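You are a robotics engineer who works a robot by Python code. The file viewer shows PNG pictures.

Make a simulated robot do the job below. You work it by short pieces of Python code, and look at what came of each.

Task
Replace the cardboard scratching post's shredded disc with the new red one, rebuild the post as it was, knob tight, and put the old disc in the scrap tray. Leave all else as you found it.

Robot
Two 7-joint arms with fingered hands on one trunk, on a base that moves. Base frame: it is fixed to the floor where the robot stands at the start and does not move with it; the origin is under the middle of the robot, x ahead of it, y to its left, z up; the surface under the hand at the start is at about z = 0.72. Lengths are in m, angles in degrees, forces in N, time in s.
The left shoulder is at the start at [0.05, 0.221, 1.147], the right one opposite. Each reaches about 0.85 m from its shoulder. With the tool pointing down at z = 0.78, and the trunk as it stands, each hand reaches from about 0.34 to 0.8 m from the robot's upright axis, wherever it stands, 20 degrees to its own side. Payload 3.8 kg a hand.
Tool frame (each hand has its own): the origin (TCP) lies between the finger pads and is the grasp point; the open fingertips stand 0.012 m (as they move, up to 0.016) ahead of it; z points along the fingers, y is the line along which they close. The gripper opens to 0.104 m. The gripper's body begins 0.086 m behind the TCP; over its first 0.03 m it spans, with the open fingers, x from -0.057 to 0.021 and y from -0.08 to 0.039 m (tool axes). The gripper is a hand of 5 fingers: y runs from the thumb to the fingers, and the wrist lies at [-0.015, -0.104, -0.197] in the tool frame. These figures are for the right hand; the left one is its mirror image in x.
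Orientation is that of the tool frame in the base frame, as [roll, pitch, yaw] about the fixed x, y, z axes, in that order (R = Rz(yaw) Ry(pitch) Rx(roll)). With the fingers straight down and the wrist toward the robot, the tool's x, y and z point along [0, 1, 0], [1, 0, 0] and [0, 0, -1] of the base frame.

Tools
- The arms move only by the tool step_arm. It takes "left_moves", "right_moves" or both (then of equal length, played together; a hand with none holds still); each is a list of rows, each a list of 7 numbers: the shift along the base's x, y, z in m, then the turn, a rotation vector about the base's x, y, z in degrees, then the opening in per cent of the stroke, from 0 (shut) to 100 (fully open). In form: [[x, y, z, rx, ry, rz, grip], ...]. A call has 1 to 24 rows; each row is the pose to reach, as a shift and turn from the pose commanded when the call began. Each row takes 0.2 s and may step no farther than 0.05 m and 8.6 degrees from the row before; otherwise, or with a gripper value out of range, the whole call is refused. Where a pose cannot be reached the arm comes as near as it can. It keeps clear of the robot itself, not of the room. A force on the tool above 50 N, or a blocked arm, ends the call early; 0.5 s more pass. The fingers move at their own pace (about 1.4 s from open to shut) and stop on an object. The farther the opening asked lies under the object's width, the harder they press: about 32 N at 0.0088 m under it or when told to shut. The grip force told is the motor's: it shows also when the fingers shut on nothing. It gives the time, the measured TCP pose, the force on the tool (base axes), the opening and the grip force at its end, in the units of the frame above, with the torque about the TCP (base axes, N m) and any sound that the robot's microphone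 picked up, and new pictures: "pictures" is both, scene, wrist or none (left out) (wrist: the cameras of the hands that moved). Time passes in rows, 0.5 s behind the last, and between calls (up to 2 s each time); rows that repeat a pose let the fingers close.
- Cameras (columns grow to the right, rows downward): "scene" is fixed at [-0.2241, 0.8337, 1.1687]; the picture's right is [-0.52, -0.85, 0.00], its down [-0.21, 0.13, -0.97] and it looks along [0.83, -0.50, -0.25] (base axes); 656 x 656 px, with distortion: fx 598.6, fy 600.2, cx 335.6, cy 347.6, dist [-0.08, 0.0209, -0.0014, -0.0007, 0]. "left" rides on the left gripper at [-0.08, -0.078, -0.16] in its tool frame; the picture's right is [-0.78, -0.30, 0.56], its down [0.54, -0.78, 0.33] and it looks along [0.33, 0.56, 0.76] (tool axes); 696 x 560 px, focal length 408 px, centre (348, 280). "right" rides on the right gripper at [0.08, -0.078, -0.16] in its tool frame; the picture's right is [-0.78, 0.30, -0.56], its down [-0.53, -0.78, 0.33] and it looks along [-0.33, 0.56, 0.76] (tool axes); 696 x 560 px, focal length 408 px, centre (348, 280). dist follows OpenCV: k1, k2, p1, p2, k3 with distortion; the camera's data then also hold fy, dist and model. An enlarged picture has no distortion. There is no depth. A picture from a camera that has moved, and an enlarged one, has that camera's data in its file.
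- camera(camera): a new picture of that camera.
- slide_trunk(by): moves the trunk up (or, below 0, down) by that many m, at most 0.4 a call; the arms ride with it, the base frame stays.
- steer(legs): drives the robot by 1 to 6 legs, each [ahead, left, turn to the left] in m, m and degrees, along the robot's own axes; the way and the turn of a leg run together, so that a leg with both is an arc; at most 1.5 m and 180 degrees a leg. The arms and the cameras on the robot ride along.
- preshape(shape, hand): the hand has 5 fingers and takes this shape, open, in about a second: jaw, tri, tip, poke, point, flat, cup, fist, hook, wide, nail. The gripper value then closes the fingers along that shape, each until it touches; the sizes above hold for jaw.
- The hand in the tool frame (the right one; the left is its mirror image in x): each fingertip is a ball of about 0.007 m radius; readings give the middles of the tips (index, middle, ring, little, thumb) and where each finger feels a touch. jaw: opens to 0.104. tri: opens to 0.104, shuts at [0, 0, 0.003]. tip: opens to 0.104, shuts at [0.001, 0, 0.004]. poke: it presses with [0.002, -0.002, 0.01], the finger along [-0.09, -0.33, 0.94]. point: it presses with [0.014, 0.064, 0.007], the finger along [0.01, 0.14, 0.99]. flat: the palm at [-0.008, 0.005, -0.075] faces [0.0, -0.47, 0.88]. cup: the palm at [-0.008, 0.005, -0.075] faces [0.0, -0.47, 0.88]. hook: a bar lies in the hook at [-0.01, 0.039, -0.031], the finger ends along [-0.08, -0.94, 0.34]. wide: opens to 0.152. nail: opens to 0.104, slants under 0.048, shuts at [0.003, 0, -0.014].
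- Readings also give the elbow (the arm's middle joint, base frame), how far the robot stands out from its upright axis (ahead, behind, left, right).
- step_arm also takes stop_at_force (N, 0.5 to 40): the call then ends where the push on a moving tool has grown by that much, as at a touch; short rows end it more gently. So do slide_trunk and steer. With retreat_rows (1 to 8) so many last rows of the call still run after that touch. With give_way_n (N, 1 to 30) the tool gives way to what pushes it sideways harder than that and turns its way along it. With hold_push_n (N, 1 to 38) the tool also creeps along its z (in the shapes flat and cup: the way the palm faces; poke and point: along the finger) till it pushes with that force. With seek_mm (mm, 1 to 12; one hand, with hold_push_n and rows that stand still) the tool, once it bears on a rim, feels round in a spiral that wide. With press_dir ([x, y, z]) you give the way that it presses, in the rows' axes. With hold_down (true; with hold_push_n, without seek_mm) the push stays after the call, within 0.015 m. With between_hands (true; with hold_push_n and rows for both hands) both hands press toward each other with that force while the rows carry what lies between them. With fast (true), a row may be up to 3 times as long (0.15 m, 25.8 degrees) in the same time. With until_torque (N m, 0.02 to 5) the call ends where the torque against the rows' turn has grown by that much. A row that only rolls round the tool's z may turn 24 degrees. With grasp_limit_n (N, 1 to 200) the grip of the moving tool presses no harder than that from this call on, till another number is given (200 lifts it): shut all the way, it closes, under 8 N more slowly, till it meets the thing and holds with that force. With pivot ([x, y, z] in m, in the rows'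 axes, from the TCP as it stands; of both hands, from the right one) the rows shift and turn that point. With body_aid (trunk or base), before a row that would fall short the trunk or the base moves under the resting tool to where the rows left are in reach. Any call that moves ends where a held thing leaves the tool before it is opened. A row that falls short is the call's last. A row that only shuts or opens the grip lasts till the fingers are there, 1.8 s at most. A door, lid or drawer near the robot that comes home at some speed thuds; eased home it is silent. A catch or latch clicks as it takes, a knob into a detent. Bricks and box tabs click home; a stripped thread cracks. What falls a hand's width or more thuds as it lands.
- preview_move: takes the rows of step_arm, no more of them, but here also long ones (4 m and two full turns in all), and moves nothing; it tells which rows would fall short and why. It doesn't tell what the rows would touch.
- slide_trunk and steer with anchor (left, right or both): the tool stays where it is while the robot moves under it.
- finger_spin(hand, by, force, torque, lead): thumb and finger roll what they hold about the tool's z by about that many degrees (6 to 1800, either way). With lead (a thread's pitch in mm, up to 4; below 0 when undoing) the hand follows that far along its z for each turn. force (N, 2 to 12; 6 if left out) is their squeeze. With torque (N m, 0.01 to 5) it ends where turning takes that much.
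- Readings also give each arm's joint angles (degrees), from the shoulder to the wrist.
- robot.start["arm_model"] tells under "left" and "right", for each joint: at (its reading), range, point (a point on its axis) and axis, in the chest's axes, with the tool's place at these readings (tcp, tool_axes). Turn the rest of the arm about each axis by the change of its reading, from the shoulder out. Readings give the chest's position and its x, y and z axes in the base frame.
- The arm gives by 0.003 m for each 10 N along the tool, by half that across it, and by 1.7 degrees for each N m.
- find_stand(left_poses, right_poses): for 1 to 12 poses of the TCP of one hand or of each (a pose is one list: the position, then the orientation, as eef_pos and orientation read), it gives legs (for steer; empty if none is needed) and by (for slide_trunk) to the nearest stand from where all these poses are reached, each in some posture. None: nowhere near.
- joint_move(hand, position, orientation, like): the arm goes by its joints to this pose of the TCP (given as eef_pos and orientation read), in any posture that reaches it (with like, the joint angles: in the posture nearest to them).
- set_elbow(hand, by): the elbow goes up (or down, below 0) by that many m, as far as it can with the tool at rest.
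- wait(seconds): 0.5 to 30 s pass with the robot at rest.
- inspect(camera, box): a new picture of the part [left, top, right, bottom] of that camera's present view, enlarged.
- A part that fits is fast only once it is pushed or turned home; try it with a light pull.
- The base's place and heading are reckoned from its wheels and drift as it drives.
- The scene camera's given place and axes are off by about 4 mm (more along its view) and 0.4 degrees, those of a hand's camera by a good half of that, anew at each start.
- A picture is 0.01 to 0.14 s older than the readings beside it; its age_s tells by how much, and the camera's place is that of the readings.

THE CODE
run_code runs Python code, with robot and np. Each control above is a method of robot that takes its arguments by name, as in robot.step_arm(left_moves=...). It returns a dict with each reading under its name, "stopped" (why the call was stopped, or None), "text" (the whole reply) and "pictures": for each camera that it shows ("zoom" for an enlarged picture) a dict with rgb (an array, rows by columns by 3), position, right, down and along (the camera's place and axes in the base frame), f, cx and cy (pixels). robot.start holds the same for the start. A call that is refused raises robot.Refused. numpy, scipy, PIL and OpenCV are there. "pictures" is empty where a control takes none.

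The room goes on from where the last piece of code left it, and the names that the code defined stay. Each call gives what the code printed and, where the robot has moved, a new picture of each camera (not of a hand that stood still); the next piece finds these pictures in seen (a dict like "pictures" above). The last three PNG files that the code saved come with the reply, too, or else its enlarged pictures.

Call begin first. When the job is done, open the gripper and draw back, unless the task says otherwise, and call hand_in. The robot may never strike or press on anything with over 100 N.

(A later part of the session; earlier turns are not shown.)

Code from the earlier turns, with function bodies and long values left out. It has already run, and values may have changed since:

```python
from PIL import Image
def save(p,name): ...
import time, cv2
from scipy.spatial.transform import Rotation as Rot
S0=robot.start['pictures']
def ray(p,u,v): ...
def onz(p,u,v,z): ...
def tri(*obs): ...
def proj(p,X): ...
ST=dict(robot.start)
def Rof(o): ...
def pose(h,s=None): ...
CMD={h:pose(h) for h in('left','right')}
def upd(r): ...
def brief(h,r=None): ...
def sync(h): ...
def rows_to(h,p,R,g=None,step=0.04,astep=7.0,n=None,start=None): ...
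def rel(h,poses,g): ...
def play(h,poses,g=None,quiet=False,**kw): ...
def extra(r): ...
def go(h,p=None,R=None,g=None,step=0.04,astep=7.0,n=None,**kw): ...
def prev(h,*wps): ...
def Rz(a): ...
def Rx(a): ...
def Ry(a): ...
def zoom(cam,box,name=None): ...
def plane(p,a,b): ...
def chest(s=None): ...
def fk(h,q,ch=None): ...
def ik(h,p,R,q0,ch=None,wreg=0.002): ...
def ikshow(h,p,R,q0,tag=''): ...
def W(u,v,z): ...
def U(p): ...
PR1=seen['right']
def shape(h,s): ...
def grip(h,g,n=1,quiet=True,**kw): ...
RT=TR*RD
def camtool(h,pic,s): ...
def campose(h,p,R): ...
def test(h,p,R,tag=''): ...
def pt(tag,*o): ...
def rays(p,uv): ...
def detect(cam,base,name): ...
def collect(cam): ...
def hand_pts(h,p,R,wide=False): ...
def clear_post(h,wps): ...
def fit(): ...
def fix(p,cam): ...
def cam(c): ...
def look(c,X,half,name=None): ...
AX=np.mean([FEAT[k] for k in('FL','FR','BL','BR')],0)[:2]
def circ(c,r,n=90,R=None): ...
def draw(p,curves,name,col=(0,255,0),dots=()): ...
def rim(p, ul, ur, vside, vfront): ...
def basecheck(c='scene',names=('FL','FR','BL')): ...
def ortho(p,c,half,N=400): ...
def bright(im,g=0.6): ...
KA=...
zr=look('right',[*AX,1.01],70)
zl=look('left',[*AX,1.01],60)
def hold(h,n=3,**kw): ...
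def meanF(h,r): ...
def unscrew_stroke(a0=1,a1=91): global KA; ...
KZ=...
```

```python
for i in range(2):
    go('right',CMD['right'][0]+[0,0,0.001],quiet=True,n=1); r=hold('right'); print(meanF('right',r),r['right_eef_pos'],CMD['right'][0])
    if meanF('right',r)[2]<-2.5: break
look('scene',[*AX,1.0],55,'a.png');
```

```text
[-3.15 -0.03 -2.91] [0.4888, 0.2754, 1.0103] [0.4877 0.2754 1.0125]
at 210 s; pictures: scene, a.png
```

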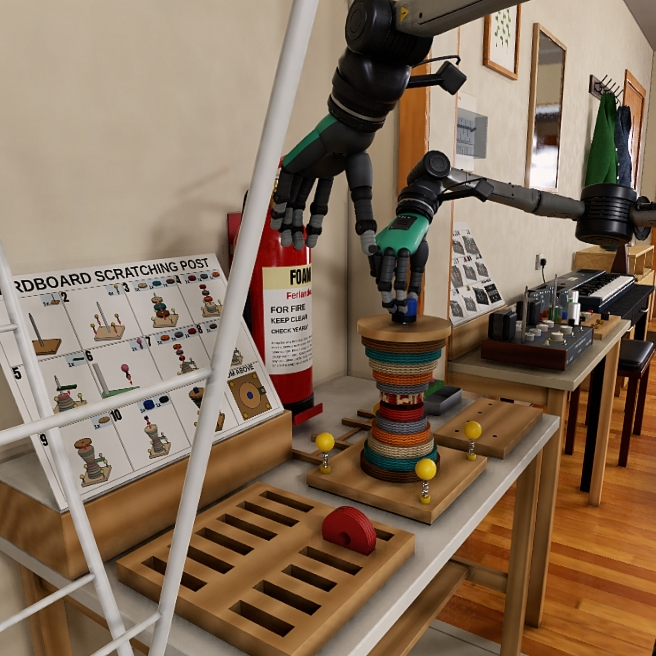

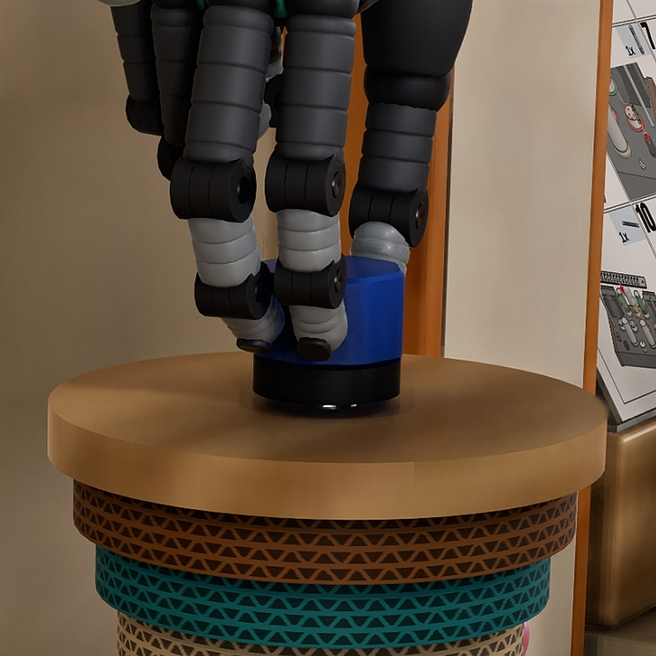

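```python
def unscrew_stroke(a0=1,a1=91):
    global KA,KZ
    grip('right',55,2)
    go('right',[*AX,KZ],Rz(a0)*RT,quiet=True,astep=12)
    r=grip('right',15,3,grasp_limit_n=12); f0=meanF('right',r)
    r=go('right',[*AX,KZ+0.0004],Rz(a1)*RT,quiet=True,astep=8,until_torque=0.4); KA+=a1-a0
    t=r['right_torque']; z1=r['right_eef_pos'][2]; snd=[l for l in extra(r) if 'touch' not in l and 'joints' not in l]
    free=True
    for dz in(0.0022,0.0032,0.0042,0.0052):
        go('right',[*AX,KZ+dz],quiet=True,n=1); r=hold('right'); f2=meanF('right',r)
        if f2[2]<-1.5: free=False; break
    print('KA',KA,'Tz',t[2],'F pull',f2,'dz',dz,'z',z1,r['right_eef_pos'][2],'w',r['right_grip_width'],snd)
    KZ+=0.00033
    return free
for i in range(8):
    if unscrew_stroke(): print('free'); break
basecheck()
look('scene',[*AX,1.0],55,'a.png');
```

```text
KA 621.0 Tz -0.05 F pull [-1.15 -0.72 -2.05] dz 0.0022 z 1.0106 1.0109 w 0.0328 []
KA 711.0 Tz -0.05 F pull [-2.85 -0.68 -2.67] dz 0.0032 z 1.011 1.0114 w 0.0317 []
KA 801.0 Tz -0.04 F pull [-5.97 -0.6  -2.17] dz 0.0022 z 1.0099 1.0101 w 0.0314 []
KA 891.0 Tz -0.05 F pull [-3.12 -0.42 -3.2 ] dz 0.0032 z 1.0109 1.0113 w 0.0317 []
KA 981.0 Tz -0.03 F pull [-3.86 -0.44 -2.26] dz 0.0022 z 1.0122 1.0126 w 0.0312 []
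KA 1071.0 Tz -0.04 F pull [-3.2  -0.31 -2.1 ] dz 0.0022 z 1.0126 1.013 w 0.0323 []
KA 1161.0 Tz -0.08 F pull [-4.25  0.95 -2.93] dz 0.0032 z 1.011 1.0114 w 0.0295 []
KA 1251.0 Tz -0.02 F pull [-3.33 -0.86 -3.11] dz 0.0022 z 1.0125 1.0128 w 0.0341 []
base shift mm (u,v): {'FL': [1.0, -0.1], 'FR': [0.1, 0.2], 'BL': [-0.0, -0.1]}
at 295 s; pictures: scene, a.png
```

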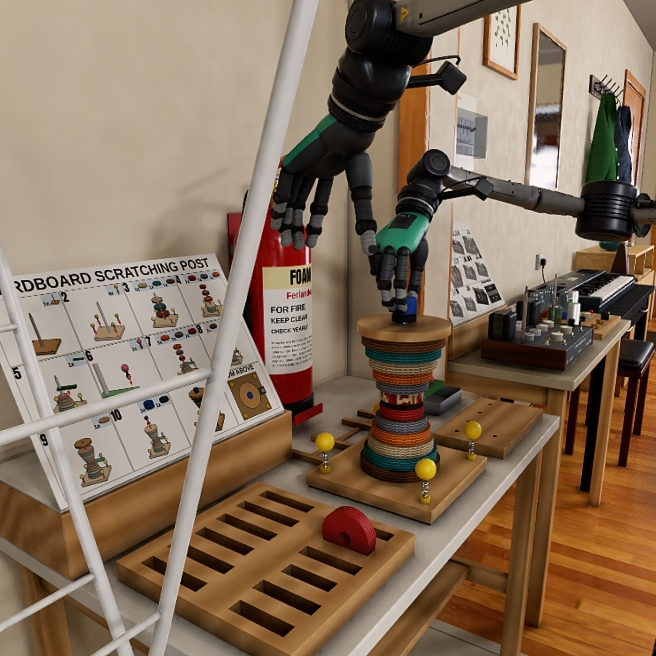

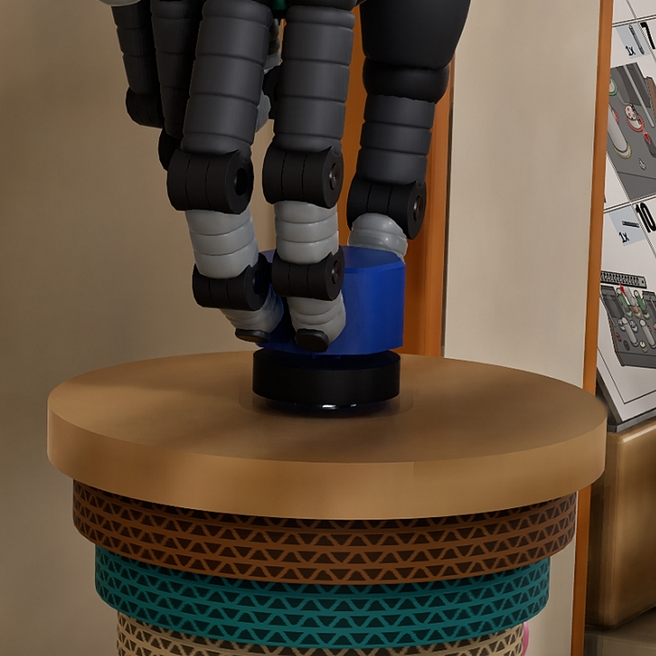

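```python
EO=np.array([-0.001,-0.0002])
def unscrew_stroke(a0=1,a1=91):
    global KA,KZ
    grip('right',55,2)
    go('right',[*AX,KZ],Rz(a0)*RT,quiet=True,astep=12)
    r=grip('right',15,3,grasp_limit_n=12); f0=meanF('right',r)
    r=go('right',[*(AX+EO),KZ+0.0004],Rz(a1)*RT,quiet=True,astep=8,until_torque=0.4); KA+=a1-a0
    t=r['right_torque']; z1=r['right_eef_pos'][2]; snd=[l for l in extra(r) if 'touch' not in l and 'joints' not in l]
    free=True
    for dz in(0.0022,0.0032,0.0042,0.0052):
        go('right',[*(AX+EO),KZ+dz],quiet=True,n=1); r=hold('right'); f2=meanF('right',r)
        if f2[2]<-1.5: free=False; break
    print('KA',KA,'Tz',t[2],'F pull',f2,'dz',dz,'z',z1,r['right_eef_pos'][2],'w',r['right_grip_width'],snd)
    KZ+=0.00033
    return free
for i in range(8):
    if unscrew_stroke(): print('free'); break
basecheck()
look('scene',[*AX,1.0],55,'a.png');
```

```text
KA 1341.0 Tz -0.01 F pull [-0.64 -0.12 -3.05] dz 0.0022 z 1.0141 1.0146 w 0.0305 []
KA 1431.0 Tz -0.04 F pull [-0.63 -0.13 -2.47] dz 0.0022 z 1.0137 1.0142 w 0.0329 []
KA 1521.0 Tz 0.0 F pull [-0.08 -0.14  0.02] dz 0.0052 z 1.014 1.0169 w 0.0319 []
free
base shift mm (u,v): {'FL': [1.0, -0.1], 'FR': [0.1, 0.2], 'BL': [-0.0, -0.1]}
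at 328 s; pictures: scene, right, a.png
```

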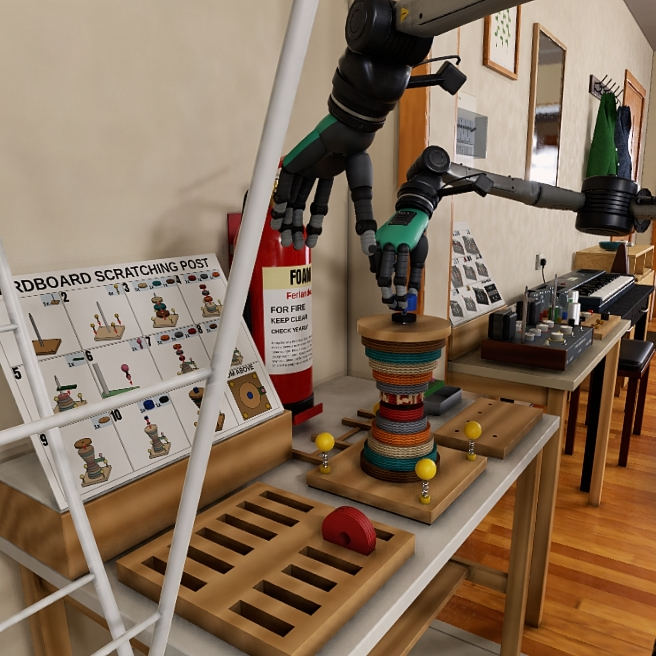

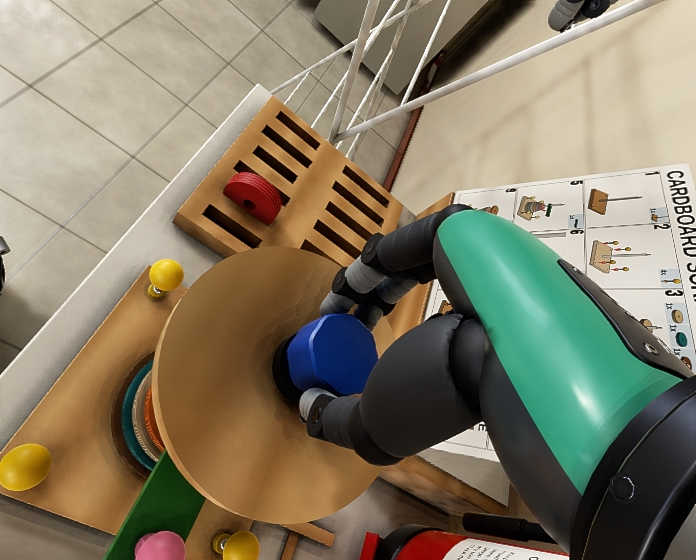

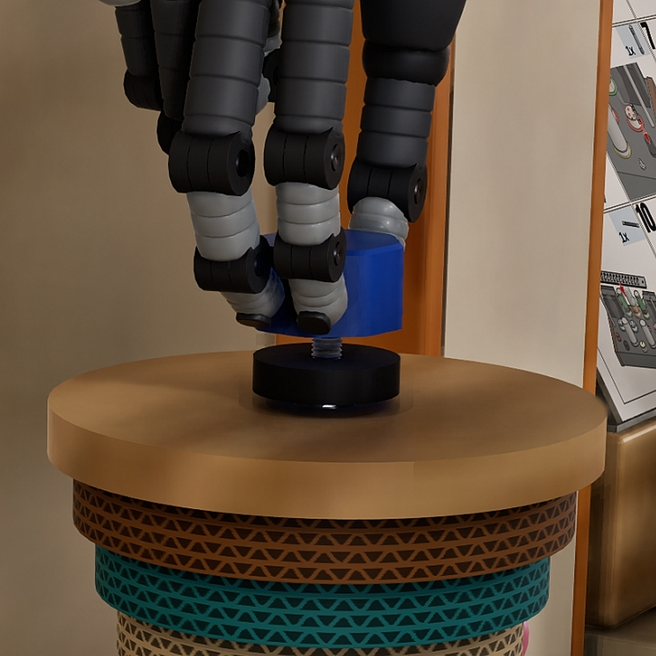

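```python
KNOB_OFF=dict(p=CMD['right'][0].copy(),R=CMD['right'][1],meas=pose('right'))
r=go('right',CMD['right'][0]+[0,0,0.012],step=0.004,stop_at_force=4)
r=go('right',CMD['right'][0]+[0,0,0.03],step=0.01)
zk=look('scene',[*AX,1.015],55,'a.png'); zkl=look('left',[*AX,1.015],70,'b.png'); zkr=look('right',[*AX,1.02],90,'c.png')
```

```text
right_touch: [[0.0074, 0.0166, 0.0043], [-0.0068, 0.0176, 0.0039], -, -, [0.0004, -0.0201, 0.0029]]
right joints allow a turn about the tool's z of: [170.0, -30.0]
right t 329.1 pos [0.4888, 0.275, 1.031] ori [179.9, 0.0, -154.1] F [-0.5, -0.1, -0.2] T [0.01, 0.01, -0.02] w 0.0319 gf 11.9 elb [0.422, -0.1075, 1.1637] stop None
right_touch: [[0.0065, 0.0182, 0.0042], [-0.0063, 0.018, 0.0041], -, -, [0.0005, -0.0195, 0.0027]]
right joints allow a turn about the tool's z of: [170.0, -30.0]
right t 330.4 pos [0.4888, 0.2755, 1.0608] ori [179.9, 0.0, -154.1] F [0.1, 0.2, -1.1] T [0.01, 0.02, 0.02] w 0.032 gf 11.9 elb [0.421, -0.1056, 1.1808] stop None
at 330 s; pictures: scene, right, a.png, b.png, c.png
```

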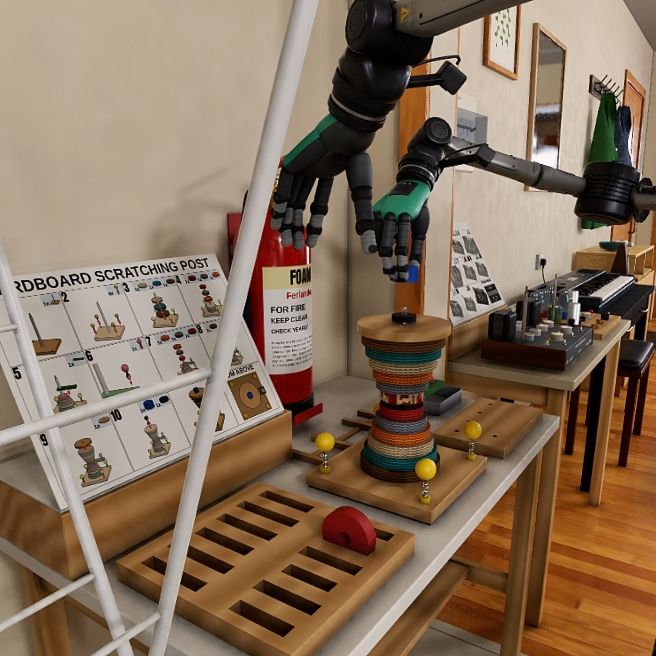

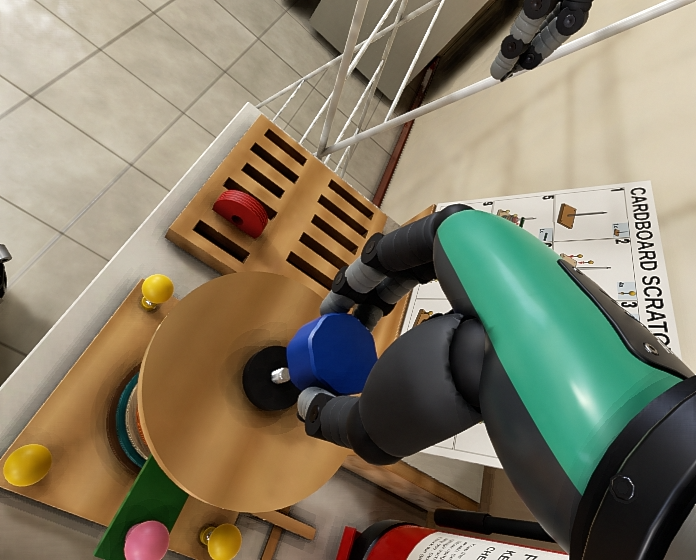

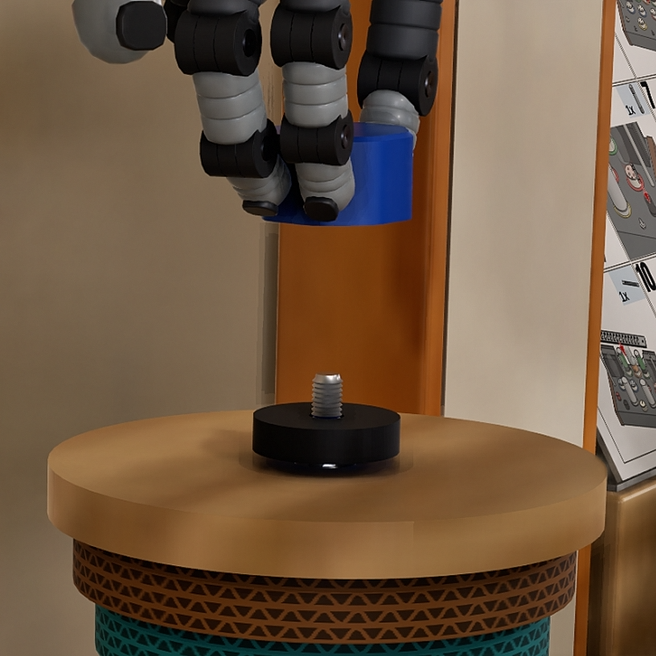

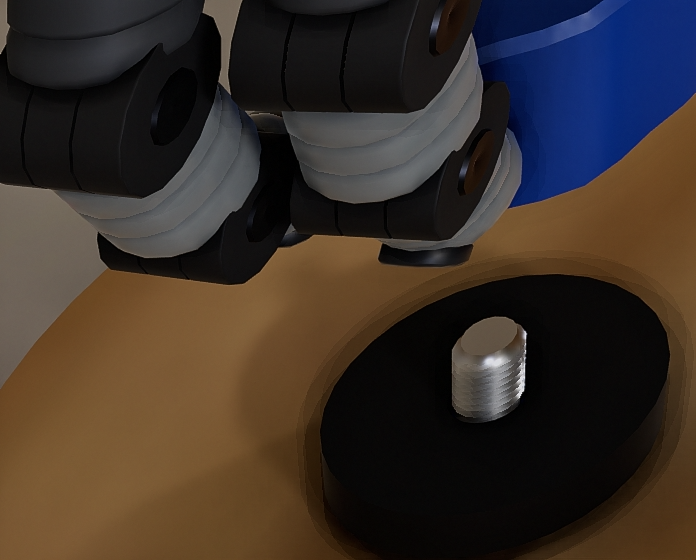

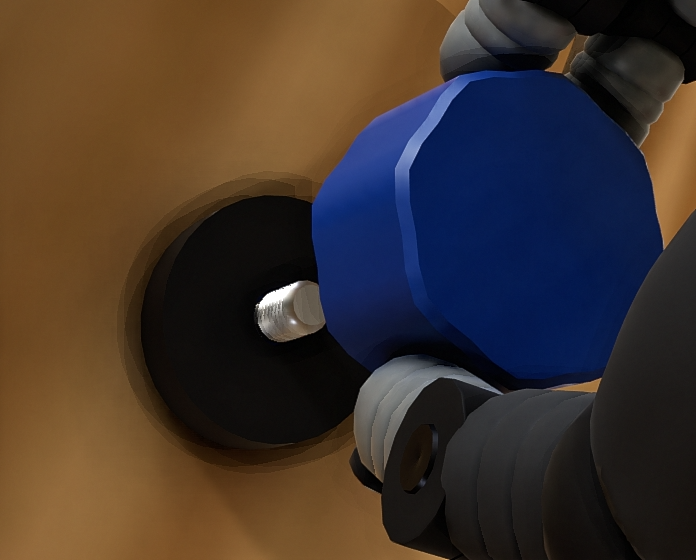

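```python
STUD=pt('stud top',(zk,327,376),(zkl,489,336),(zkr,311,303))
PRf=fix(PR1,'right')
for nme,uv in dict(b1=(121,293),b2=(293,388),b3=(249,495),b4=(36,405)).items(): print(nme,U(onz(PRf,*uv,0.739)))
r2=fix(S0['right'],'right')
for nme,a,b in(('t1',(277,249),(220,237)),('t2',(341,290),(314,254)),('t3',(311,361),(316,349)),('t4',(233,316),(205,345))):
    print(nme,U(onz(PRf,*a,0.75)),U(tri((PRf,*a),(r2,*b))[0]))
def tilt(h,psi,th):
    s=1 if h=='right' else -1
    return Rz(psi)*RT*Rot.from_euler('y',s*th,degrees=True)
R=tilt('right',0,28); print('up in tool',R.inv().apply([0,0,1]))
QR=ST['right_joint angles']
for psi in(-45,-30,-15,0,30):
    R=tilt('right',psi,28)
    ikshow('right',[*AX,0.873],R,QR,'post low %d'%psi); ikshow('right',[*AX,1.04],R,QR,'post high %d'%psi); ikshow('right',W(0.505,-0.29,0.83),R,QR,'pile %d'%psi)
for psi in(0,30):
    ikshow('right',W(0.465,-0.16,0.754),Rz(psi)*RT,QR,'knob spot');ikshow('right',W(0.505,-0.29,0.74),Rz(psi)*RT,QR,'plate spot');ikshow('right',W(0.685,-0.31,0.74),Rz(psi)*RT,QR,'tray')
```

```text
stud top [0.4887 0.2757 1.0046] uvz [0.5594 0.0433 1.0046] [0.0007, 0.0003, 0.0006]
b1 [ 0.5772 -0.1221  0.739 ]
b2 [ 0.5759 -0.3708  0.739 ]
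b3 [ 0.4369 -0.3696  0.739 ]
b4 [ 0.4374 -0.1224  0.739 ]
t1 [ 0.7463 -0.2582  0.75  ] [ 0.7539 -0.2595  0.7368]
t2 [ 0.7497 -0.3803  0.75  ] [ 0.7494 -0.3802  0.7511]
t3 [ 0.6189 -0.3766  0.75  ] [ 0.6197 -0.3775  0.751 ]
t4 [ 0.6184 -0.2487  0.75  ] [ 0.6171 -0.247   0.7504]
up in tool [ 0.4695  0.     -0.8829]
post low -45 [ 63.  13. -72.  95.  11. -94. 121.] err 0.0000 0.0 elb [ 0.37 -0.11  1.  ] wr [0.35 0.21 1.04]
post high -45 [110.  16. -95.  98.  57. -91. 136.] err 0.0000 0.0 elb [ 0.41 -0.11  1.22] wr [0.35 0.21 1.21]
pile -45 [ 27.  72. -43. 122.  21. -60. 113.] err 0.0001 0.0 elb [ 0.3  -0.4   1.06] wr [ 0.45 -0.11  1.  ]
post low -30 [ 60.  19. -69.  99.  15. -83. 108.] err 0.0000 0.0 elb [ 0.38 -0.15  0.99] wr [0.37 0.18 1.04]
post high -30 [103.  24. -88. 103.  52. -83. 120.] err 0.0000 0.0 elb [ 0.43 -0.15  1.19] wr [0.37 0.18 1.21]
pile -30 [ 21.  75. -35. 119.  31. -45.  95.] err 0.0000 0.0 elb [ 0.29 -0.41  1.07] wr [ 0.47 -0.15  1.  ]
post low -15 [ 61.  25. -68. 100.  23. -70.  94.] err 0.0000 0.0 elb [ 0.38 -0.17  1.  ] wr [0.4  0.15 1.04]
post high -15 [ 97.  29. -81. 104.  53. -75. 102.] err 0.0000 0.0 elb [ 0.43 -0.17  1.16] wr [0.4  0.15 1.21]
pile -15 [ 30.  79. -45. 113.  52. -31.  69.] err 0.0000 0.0 elb [ 0.3  -0.42  1.1 ] wr [ 0.5  -0.17  1.  ]
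post low 0 [ 62.  28. -67.  98.  36. -59.  76.] err 0.0000 0.0 elb [ 0.39 -0.19  1.01] wr [0.44 0.14 1.04]
post high 0 [ 92.  32. -75. 101.  60. -66.  81.] err 0.0000 0.0 elb [ 0.43 -0.19  1.14] wr [0.44 0.14 1.21]
pile 0 [ 30.  76. -41. 105.  83. -32.  27.] err 0.0000 0.0 elb [ 0.3  -0.41  1.08] wr [ 0.53 -0.19  1.  ]
post low 30 [ 64.  26. -63.  83.  72. -53.  24.] err 0.0000 0.0 elb [ 0.4  -0.18  1.02] wr [0.51 0.13 1.04]
post high 30 [ 86.  29. -66.  87.  85. -63.  33.] err 0.0000 0.0 elb [ 0.43 -0.17  1.12] wr [0.51 0.13 1.21]
pile 30 [ 36.  61. -34.  85. 104. -60. -22.] err 0.0000 0.0 elb [ 0.33 -0.37  1.03] wr [ 0.61 -0.2   1.  ]
knob spot [ 39.  52. -62. 117.  18. -67.  65.] err 0.0000 0.0 elb [ 0.33 -0.33  0.99] wr [ 0.4  -0.01  0.95]
plate spot [ 40.  65. -60. 105.  32. -47.  53.] err 0.0000 0.0 elb [ 0.33 -0.37  1.04] wr [ 0.49 -0.11  0.94]
tray [ 60.  33. -55.  51.  49. -43.  16.] err 0.0000 0.0 elb [ 0.39 -0.22  1.01] wr [ 0.66 -0.05  0.94]
knob spot [ 40.  58. -60. 113.  40. -47.  27.] err 0.0000 0.0 elb [ 0.33 -0.35  1.01] wr [ 0.44 -0.04  0.95]
plate spot [ 38.  65. -54.  97.  68. -36.  -3.] err 0.0000 0.0 elb [ 0.32 -0.38  1.04] wr [ 0.53 -0.14  0.94]
tray [ 63.  23. -35.  28.  70. -51. -48.] err 0.0000 0.0 elb [ 0.4  -0.17  1.02] wr [ 0.7  -0.09  0.94]
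at 330 s; pictures: none, as the robot has not moved
```

```python
AX=np.array([0.4880,0.2754])
SP={}
def setdown(h,p,R,zc,force=2.5,over=0.006,pre=0.012):
    go(h,[p[0],p[1],zc+pre],R,quiet=True,step=0.03)
    r=go(h,[p[0],p[1],zc-over],R,step=0.002,stop_at_force=force,quiet=True)
    r2=hold(h); print('setdown z',r2[h+'_eef_pos'],'expected',zc,'F',meanF(h,r2),r['stopped'])
    return r2
pk=W(0.468,-0.150,0); Rk=Rz(30)*RT
go('right',[pk[0]+0.01,pk[1]-0.02,1.05],Rk)
go('right',[pk[0],pk[1],0.90],Rk,quiet=True)
r=setdown('right',pk,Rk,0.754)
look('right',[pk[0],pk[1],0.75],90,'a.png');
```

```text
right_touch: [[0.0071, 0.0165, 0.0036], [-0.0071, 0.0176, 0.0038], -, -, [0.0002, -0.0203, 0.0039]]
right joints allow a turn about the tool's z of: [170.0, -180.0]
right t 332.8 pos [0.5012, 0.0423, 1.0485] ori [-179.9, -0.1, 145.1] F [0.3, 0.2, -0.2] T [0.0, -0.01, -0.03] w 0.032 gf 12.1 elb [0.3657, -0.3645, 1.1761] stop None
NOTE err 0.0066 0.3 stopped in row 9 (right hand): the force on the tool changed by as much as was asked; the commanded pose now lies on the row's line, as far along as the tool got
right_touch: [[0.0077, 0.0175, 0.0043], [-0.0076, 0.0184, 0.0045], -, -, [-0.001, -0.0204, 0.0034]]
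right joints allow a turn about the tool's z of: [140.0, -20.0]
stopped in row 9 (right hand): the force on the tool changed by as much as was asked; the commanded pose now lies on the row's line, as far along as the tool got
setdown z [0.4896, 0.062, 0.7543] expected 0.754 F [ 0.23 -0.38  1.67] stopped in row 9 (right hand): the force on the tool changed by as much as was asked; the commanded pose now lies on the row's line, as far along as the tool got
at 339 s; pictures: scene, right, a.png
```

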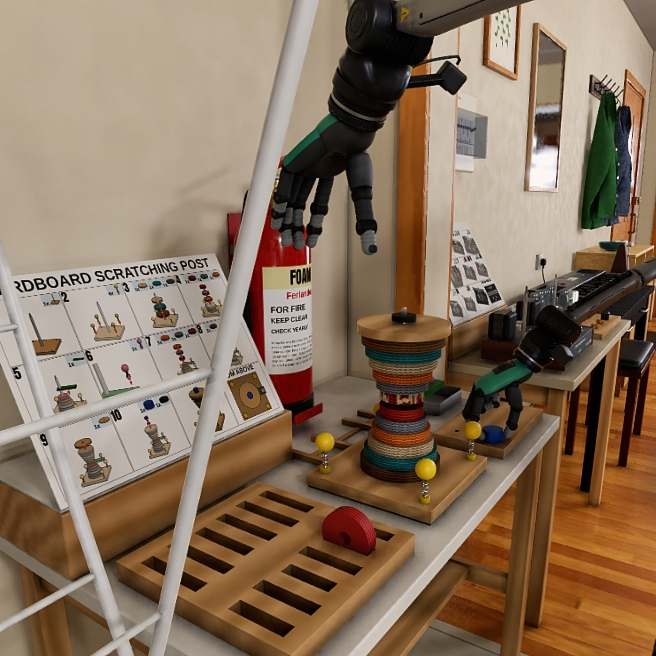

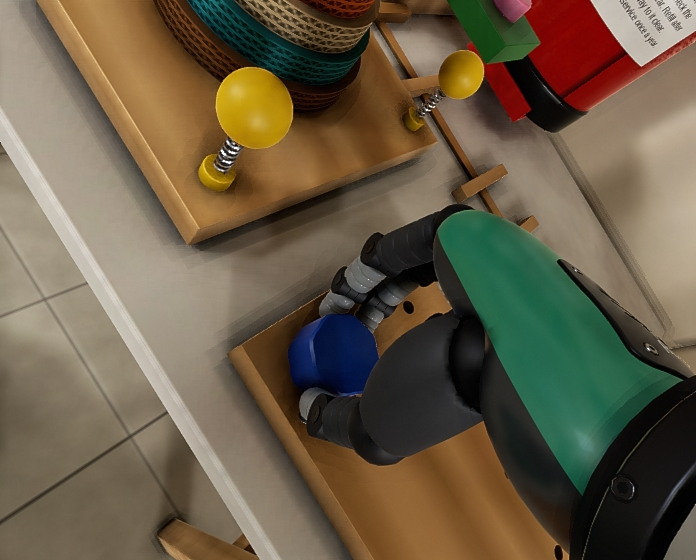

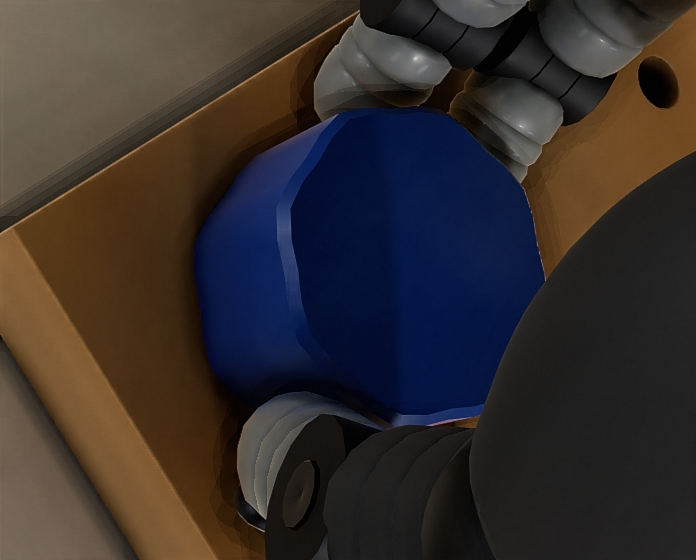

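```python
SP['knob']=pose('right')
grip('right',55,3)
go('right',CMD['right'][0]+[0,0,0.05],quiet=True,step=0.02)
zq=look('right',[pk[0],pk[1],0.75],90,'a.png')
go('right',[pk[0]+0.01,pk[1]-0.02,1.04],quiet=True)
go('right',[*AX,1.04],Rz(20)*RT,quiet=True)
go('right',[*AX,1.005],quiet=True,step=0.02)
r=go('right',[*AX,0.9948],step=0.003,stop_at_force=3)
look('scene',[*AX,1.0],55,'b.png');
```

```text
right joints allow a turn about the tool's z of: [110.0, -110.0]
right t 347.3 pos [0.4866, 0.2758, 0.9949] ori [-179.8, -0.3, 135.3] F [0.1, 1.4, 0.3] T [0.01, 0.01, -0.04] w 0.0577 gf 0.0 elb [0.4236, -0.1385, 1.1779] stop None
at 347 s; pictures: scene, right, a.png, b.png
```

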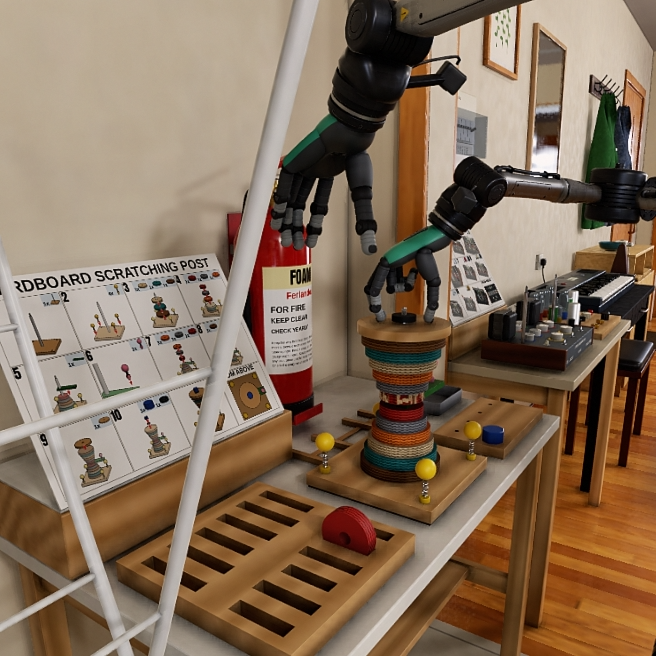

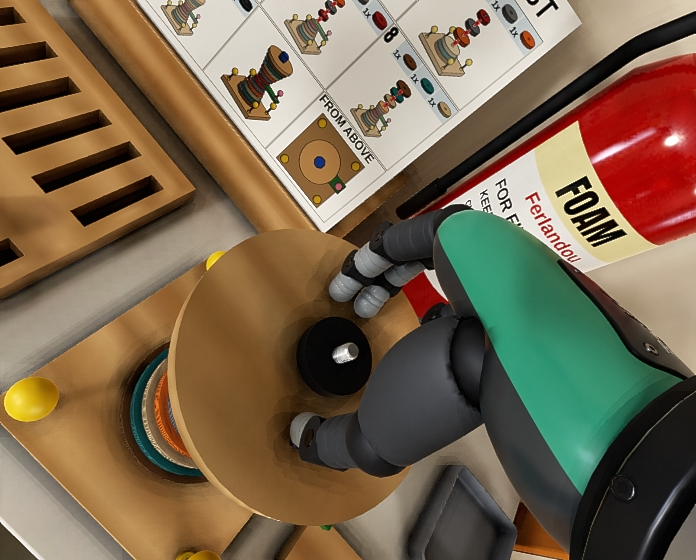

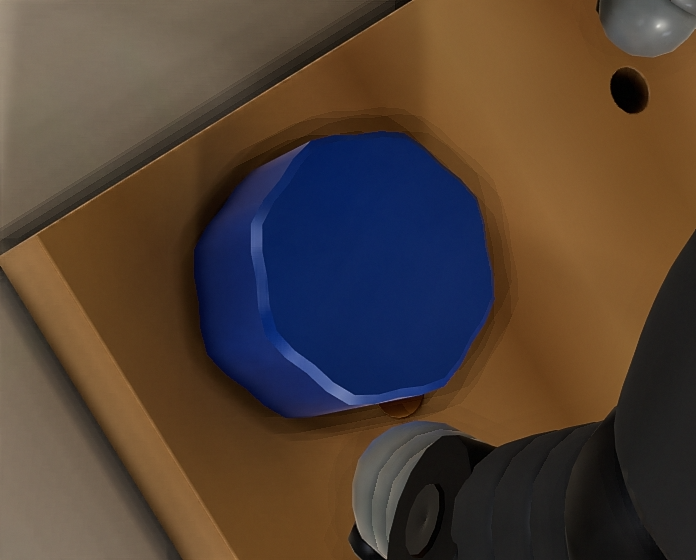

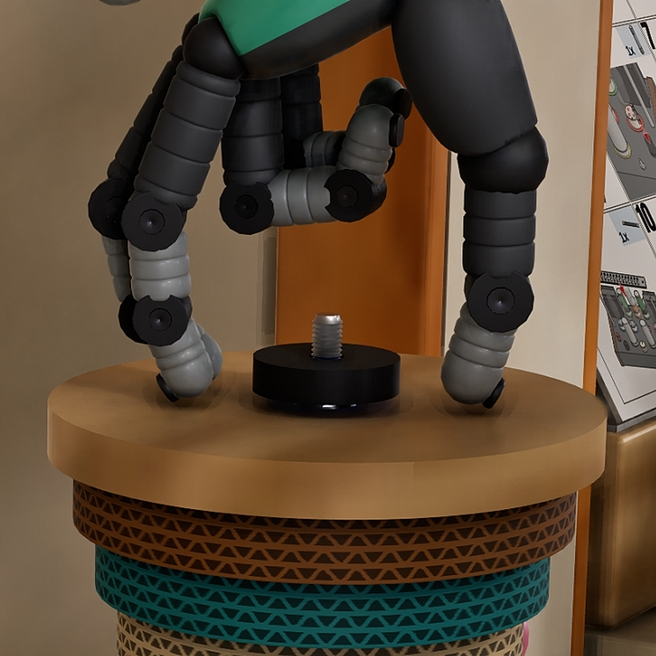

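```python
def servo(h,p,R=None,it=4,tol=0.0005,atol=0.35,**kw):
    p=np.array(p,float)
    for i in range(it):
        pm,Rm=pose(h); e=p-pm
        er=(R*Rm.inv()) if R is not None else Rot.identity()
        if np.linalg.norm(e)<tol and np.degrees(er.magnitude())<atol: break
        Rn=er*CMD[h][1] if np.degrees(er.magnitude())>=atol else CMD[h][1]
        play(h,[(CMD[h][0]+0.8*e,Rn)],quiet=True,**kw)
    pm,Rm=pose(h); return (pm-p)*1000
print(servo('right',[*AX,0.9948]))
r=grip('right',12,4,quiet=False,grasp_limit_n=8)
WASH_OFF=pose('right')
r=go('right',CMD['right'][0]+[0,0,0.024],step=0.003,stop_at_force=4)
r=go('right',CMD['right'][0]+[0,0,0.02],step=0.01,quiet=True)
zk=look('scene',[*AX,1.005],55,'a.png'); zkl=look('left',[*AX,1.0],70,'b.png'); zkr=look('right',[*AX,1.01],90,'c.png')
```

```text
[ 0.1 -0.5  0.3]
left_mean force: [-0.12, -0.11, 0.13]
right_mean force: [0.65, -0.43, 2.99]
right_touch: [[0.0085, 0.0203, 0.007], [-0.0075, 0.0183, 0.0038], -, -, [0.0007, -0.0201, 0.0042]]
right joints allow a turn about the tool's z of: [100.0, -110.0]
right t 350.7 pos [0.4882, 0.276, 0.9943] ori [-180.0, -0.2, 135.2] F [1.0, -1.2, 2.5] T [0.02, 0.03, -0.04] w 0.0334 gf 7.7 elb [0.4239, -0.1383, 1.1795] stop None
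right_touch: [[0.0067, 0.0172, 0.0044], [-0.007, 0.0172, 0.0042], -, -, [0.0013, -0.0191, 0.0028]]
right joints allow a turn about the tool's z of: [100.0, -100.0]
right t 352.9 pos [0.4889, 0.2772, 1.0176] ori [-180.0, -0.2, 135.2] F [0.0, 0.4, 0.1] T [-0.02, 0.0, -0.02] w 0.0319 gf 6.2 elb [0.4245, -0.1361, 1.1908] stop None
at 354 s; pictures: scene, right, a.png, b.png, c.png
```

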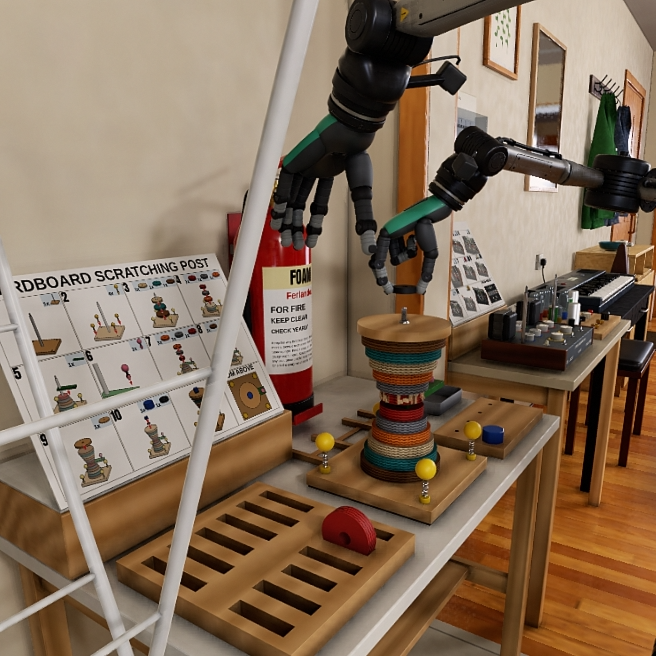

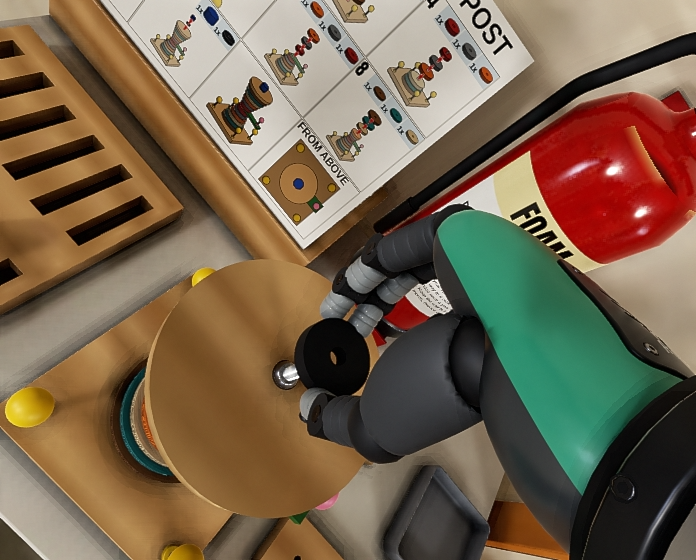

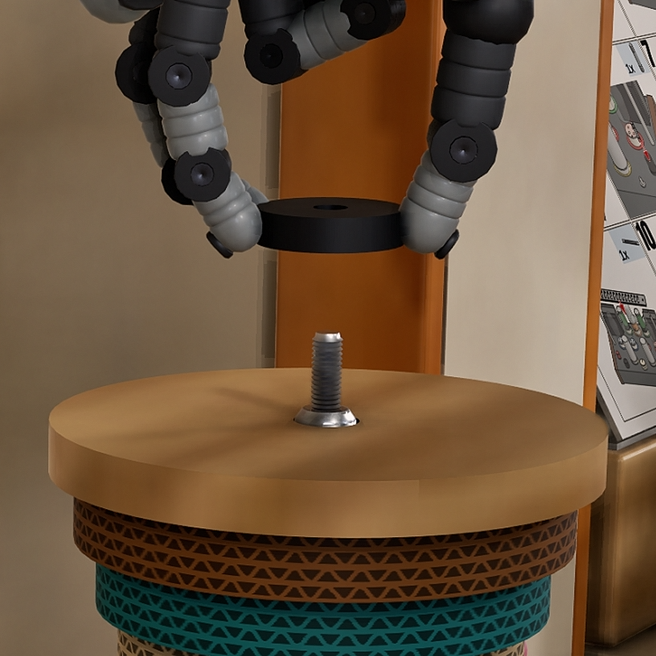

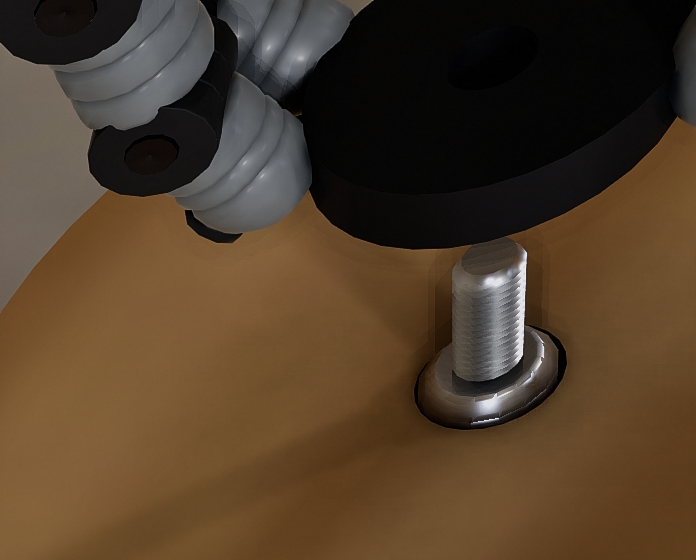

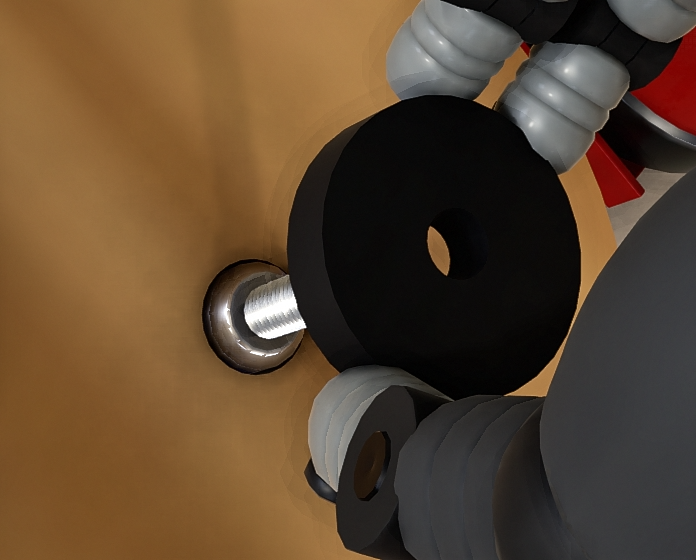

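```python
pw=W(0.540,-0.165,0); Rw=Rz(20)*RT
go('right',[pw[0],pw[1],1.04],Rw,quiet=True)
go('right',[pw[0],pw[1],0.90],Rw,quiet=True)
r=setdown('right',pw,Rw,0.750,force=2)
SP['washer']=pose('right')
look('right',[pw[0],pw[1],0.745],90,'a.png');
grip('right',52,3)
go('right',CMD['right'][0]+[0,0,0.04],quiet=True,step=0.02)
look('right',[pw[0],pw[1],0.745],130,'b.png');
go('right',[pw[0],pw[1],1.05],quiet=True)
r=shape('right','wide')
r=go('right',[*AX,1.05],Rz(20)*RT)
look('scene',[*AX,1.05],85,'c.png');
```

```text
NOTE err 0.0079 0.2 stopped in row 8 (right hand): the force on the tool changed by as much as was asked; the commanded pose now lies on the row's line, as far along as the tool got
right_touch: [[0.0069, 0.0168, 0.0041], [-0.0075, 0.0179, 0.0028], -, -, [0.0002, -0.0202, 0.0034]]
right joints allow a turn about the tool's z of: [170.0, -20.0]
stopped in row 8 (right hand): the force on the tool changed by as much as was asked; the commanded pose now lies on the row's line, as far along as the tool got
setdown z [0.56, 0.0771, 0.7515] expected 0.75 F [ 0.23 -0.26  0.14] stopped in row 8 (right hand): the force on the tool changed by as much as was asked; the commanded pose now lies on the row's line, as far along as the tool got
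right joints allow a turn about the tool's z of: [100.0, -100.0]
right t 368.7 pos [0.488, 0.2757, 1.0505] ori [-179.9, -0.1, 135.2] F [0.3, 0.6, 0.9] T [0.04, 0.0, 0.01] w 0.1516 gf 0.0 elb [0.4208, -0.137, 1.2025] stop None
at 369 s; pictures: scene, right, a.png, b.png, c.png
```

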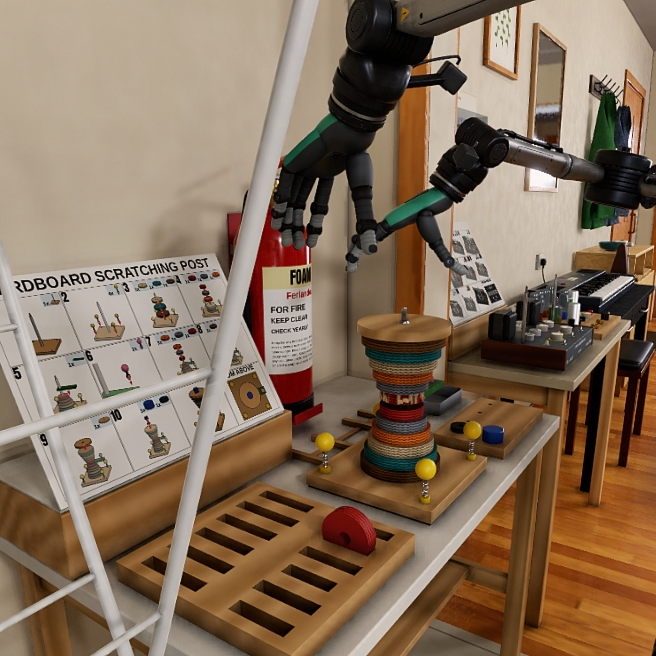

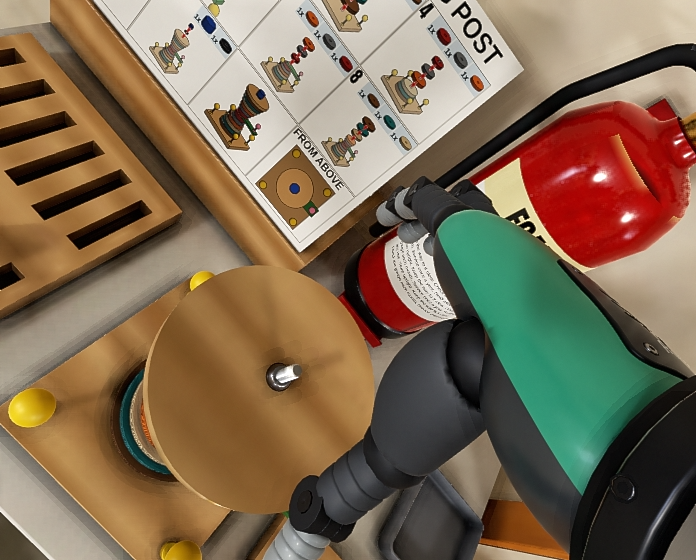

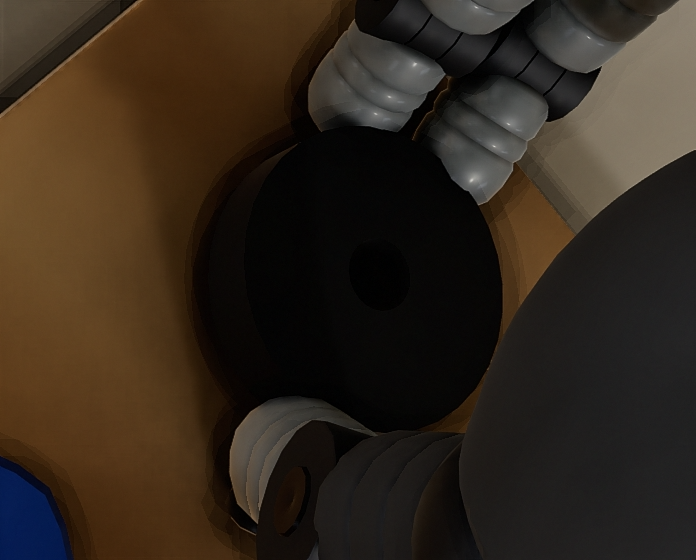

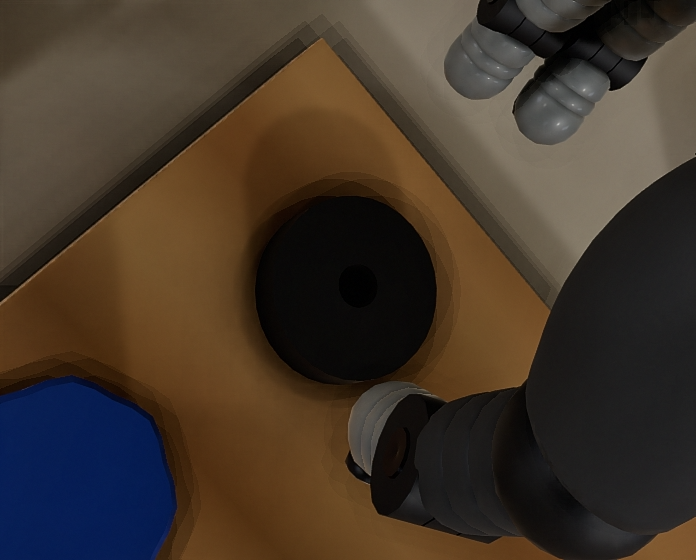

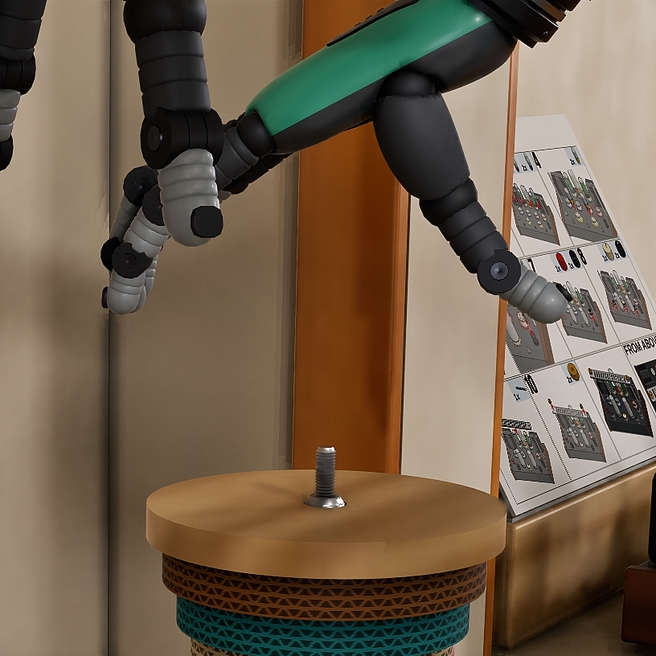

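```python
go('left',W(0.52,0.29,1.17),quiet=True)
ims=[]
for g in(94,86,78,70):
    r=grip('right',g,3); z=look('scene',[*AX,1.085],70)
    print(g,r['right_grip_width'],(np.array(r['right_fingertips'])*1000).round().astype(int).tolist())
    ims.append(cv2.resize(np.asarray(z['rgb']),(500,500)))
Image.fromarray(np.vstack([np.hstack(ims[:2]),np.hstack(ims[2:])])).save('a.png')
```

```text
94 0.1428 [[6, 78, -10], [-12, 79, -9], [-27, 79, -13], [-45, 75, -35], [1, -79, -10]]
86 0.1302 [[7, 72, -5], [-11, 73, -5], [-27, 72, -7], [-44, 70, -29], [-1, -72, -6]]
78 0.1195 [[6, 66, -2], [-10, 67, 0], [-27, 67, -4], [-42, 64, -24], [-1, -66, -3]]
70 0.1035 [[6, 56, 4], [-11, 60, 4], [-27, 61, 0], [-43, 59, -20], [0, -61, 1]]
at 376 s; pictures: scene, right, left, a.png
```

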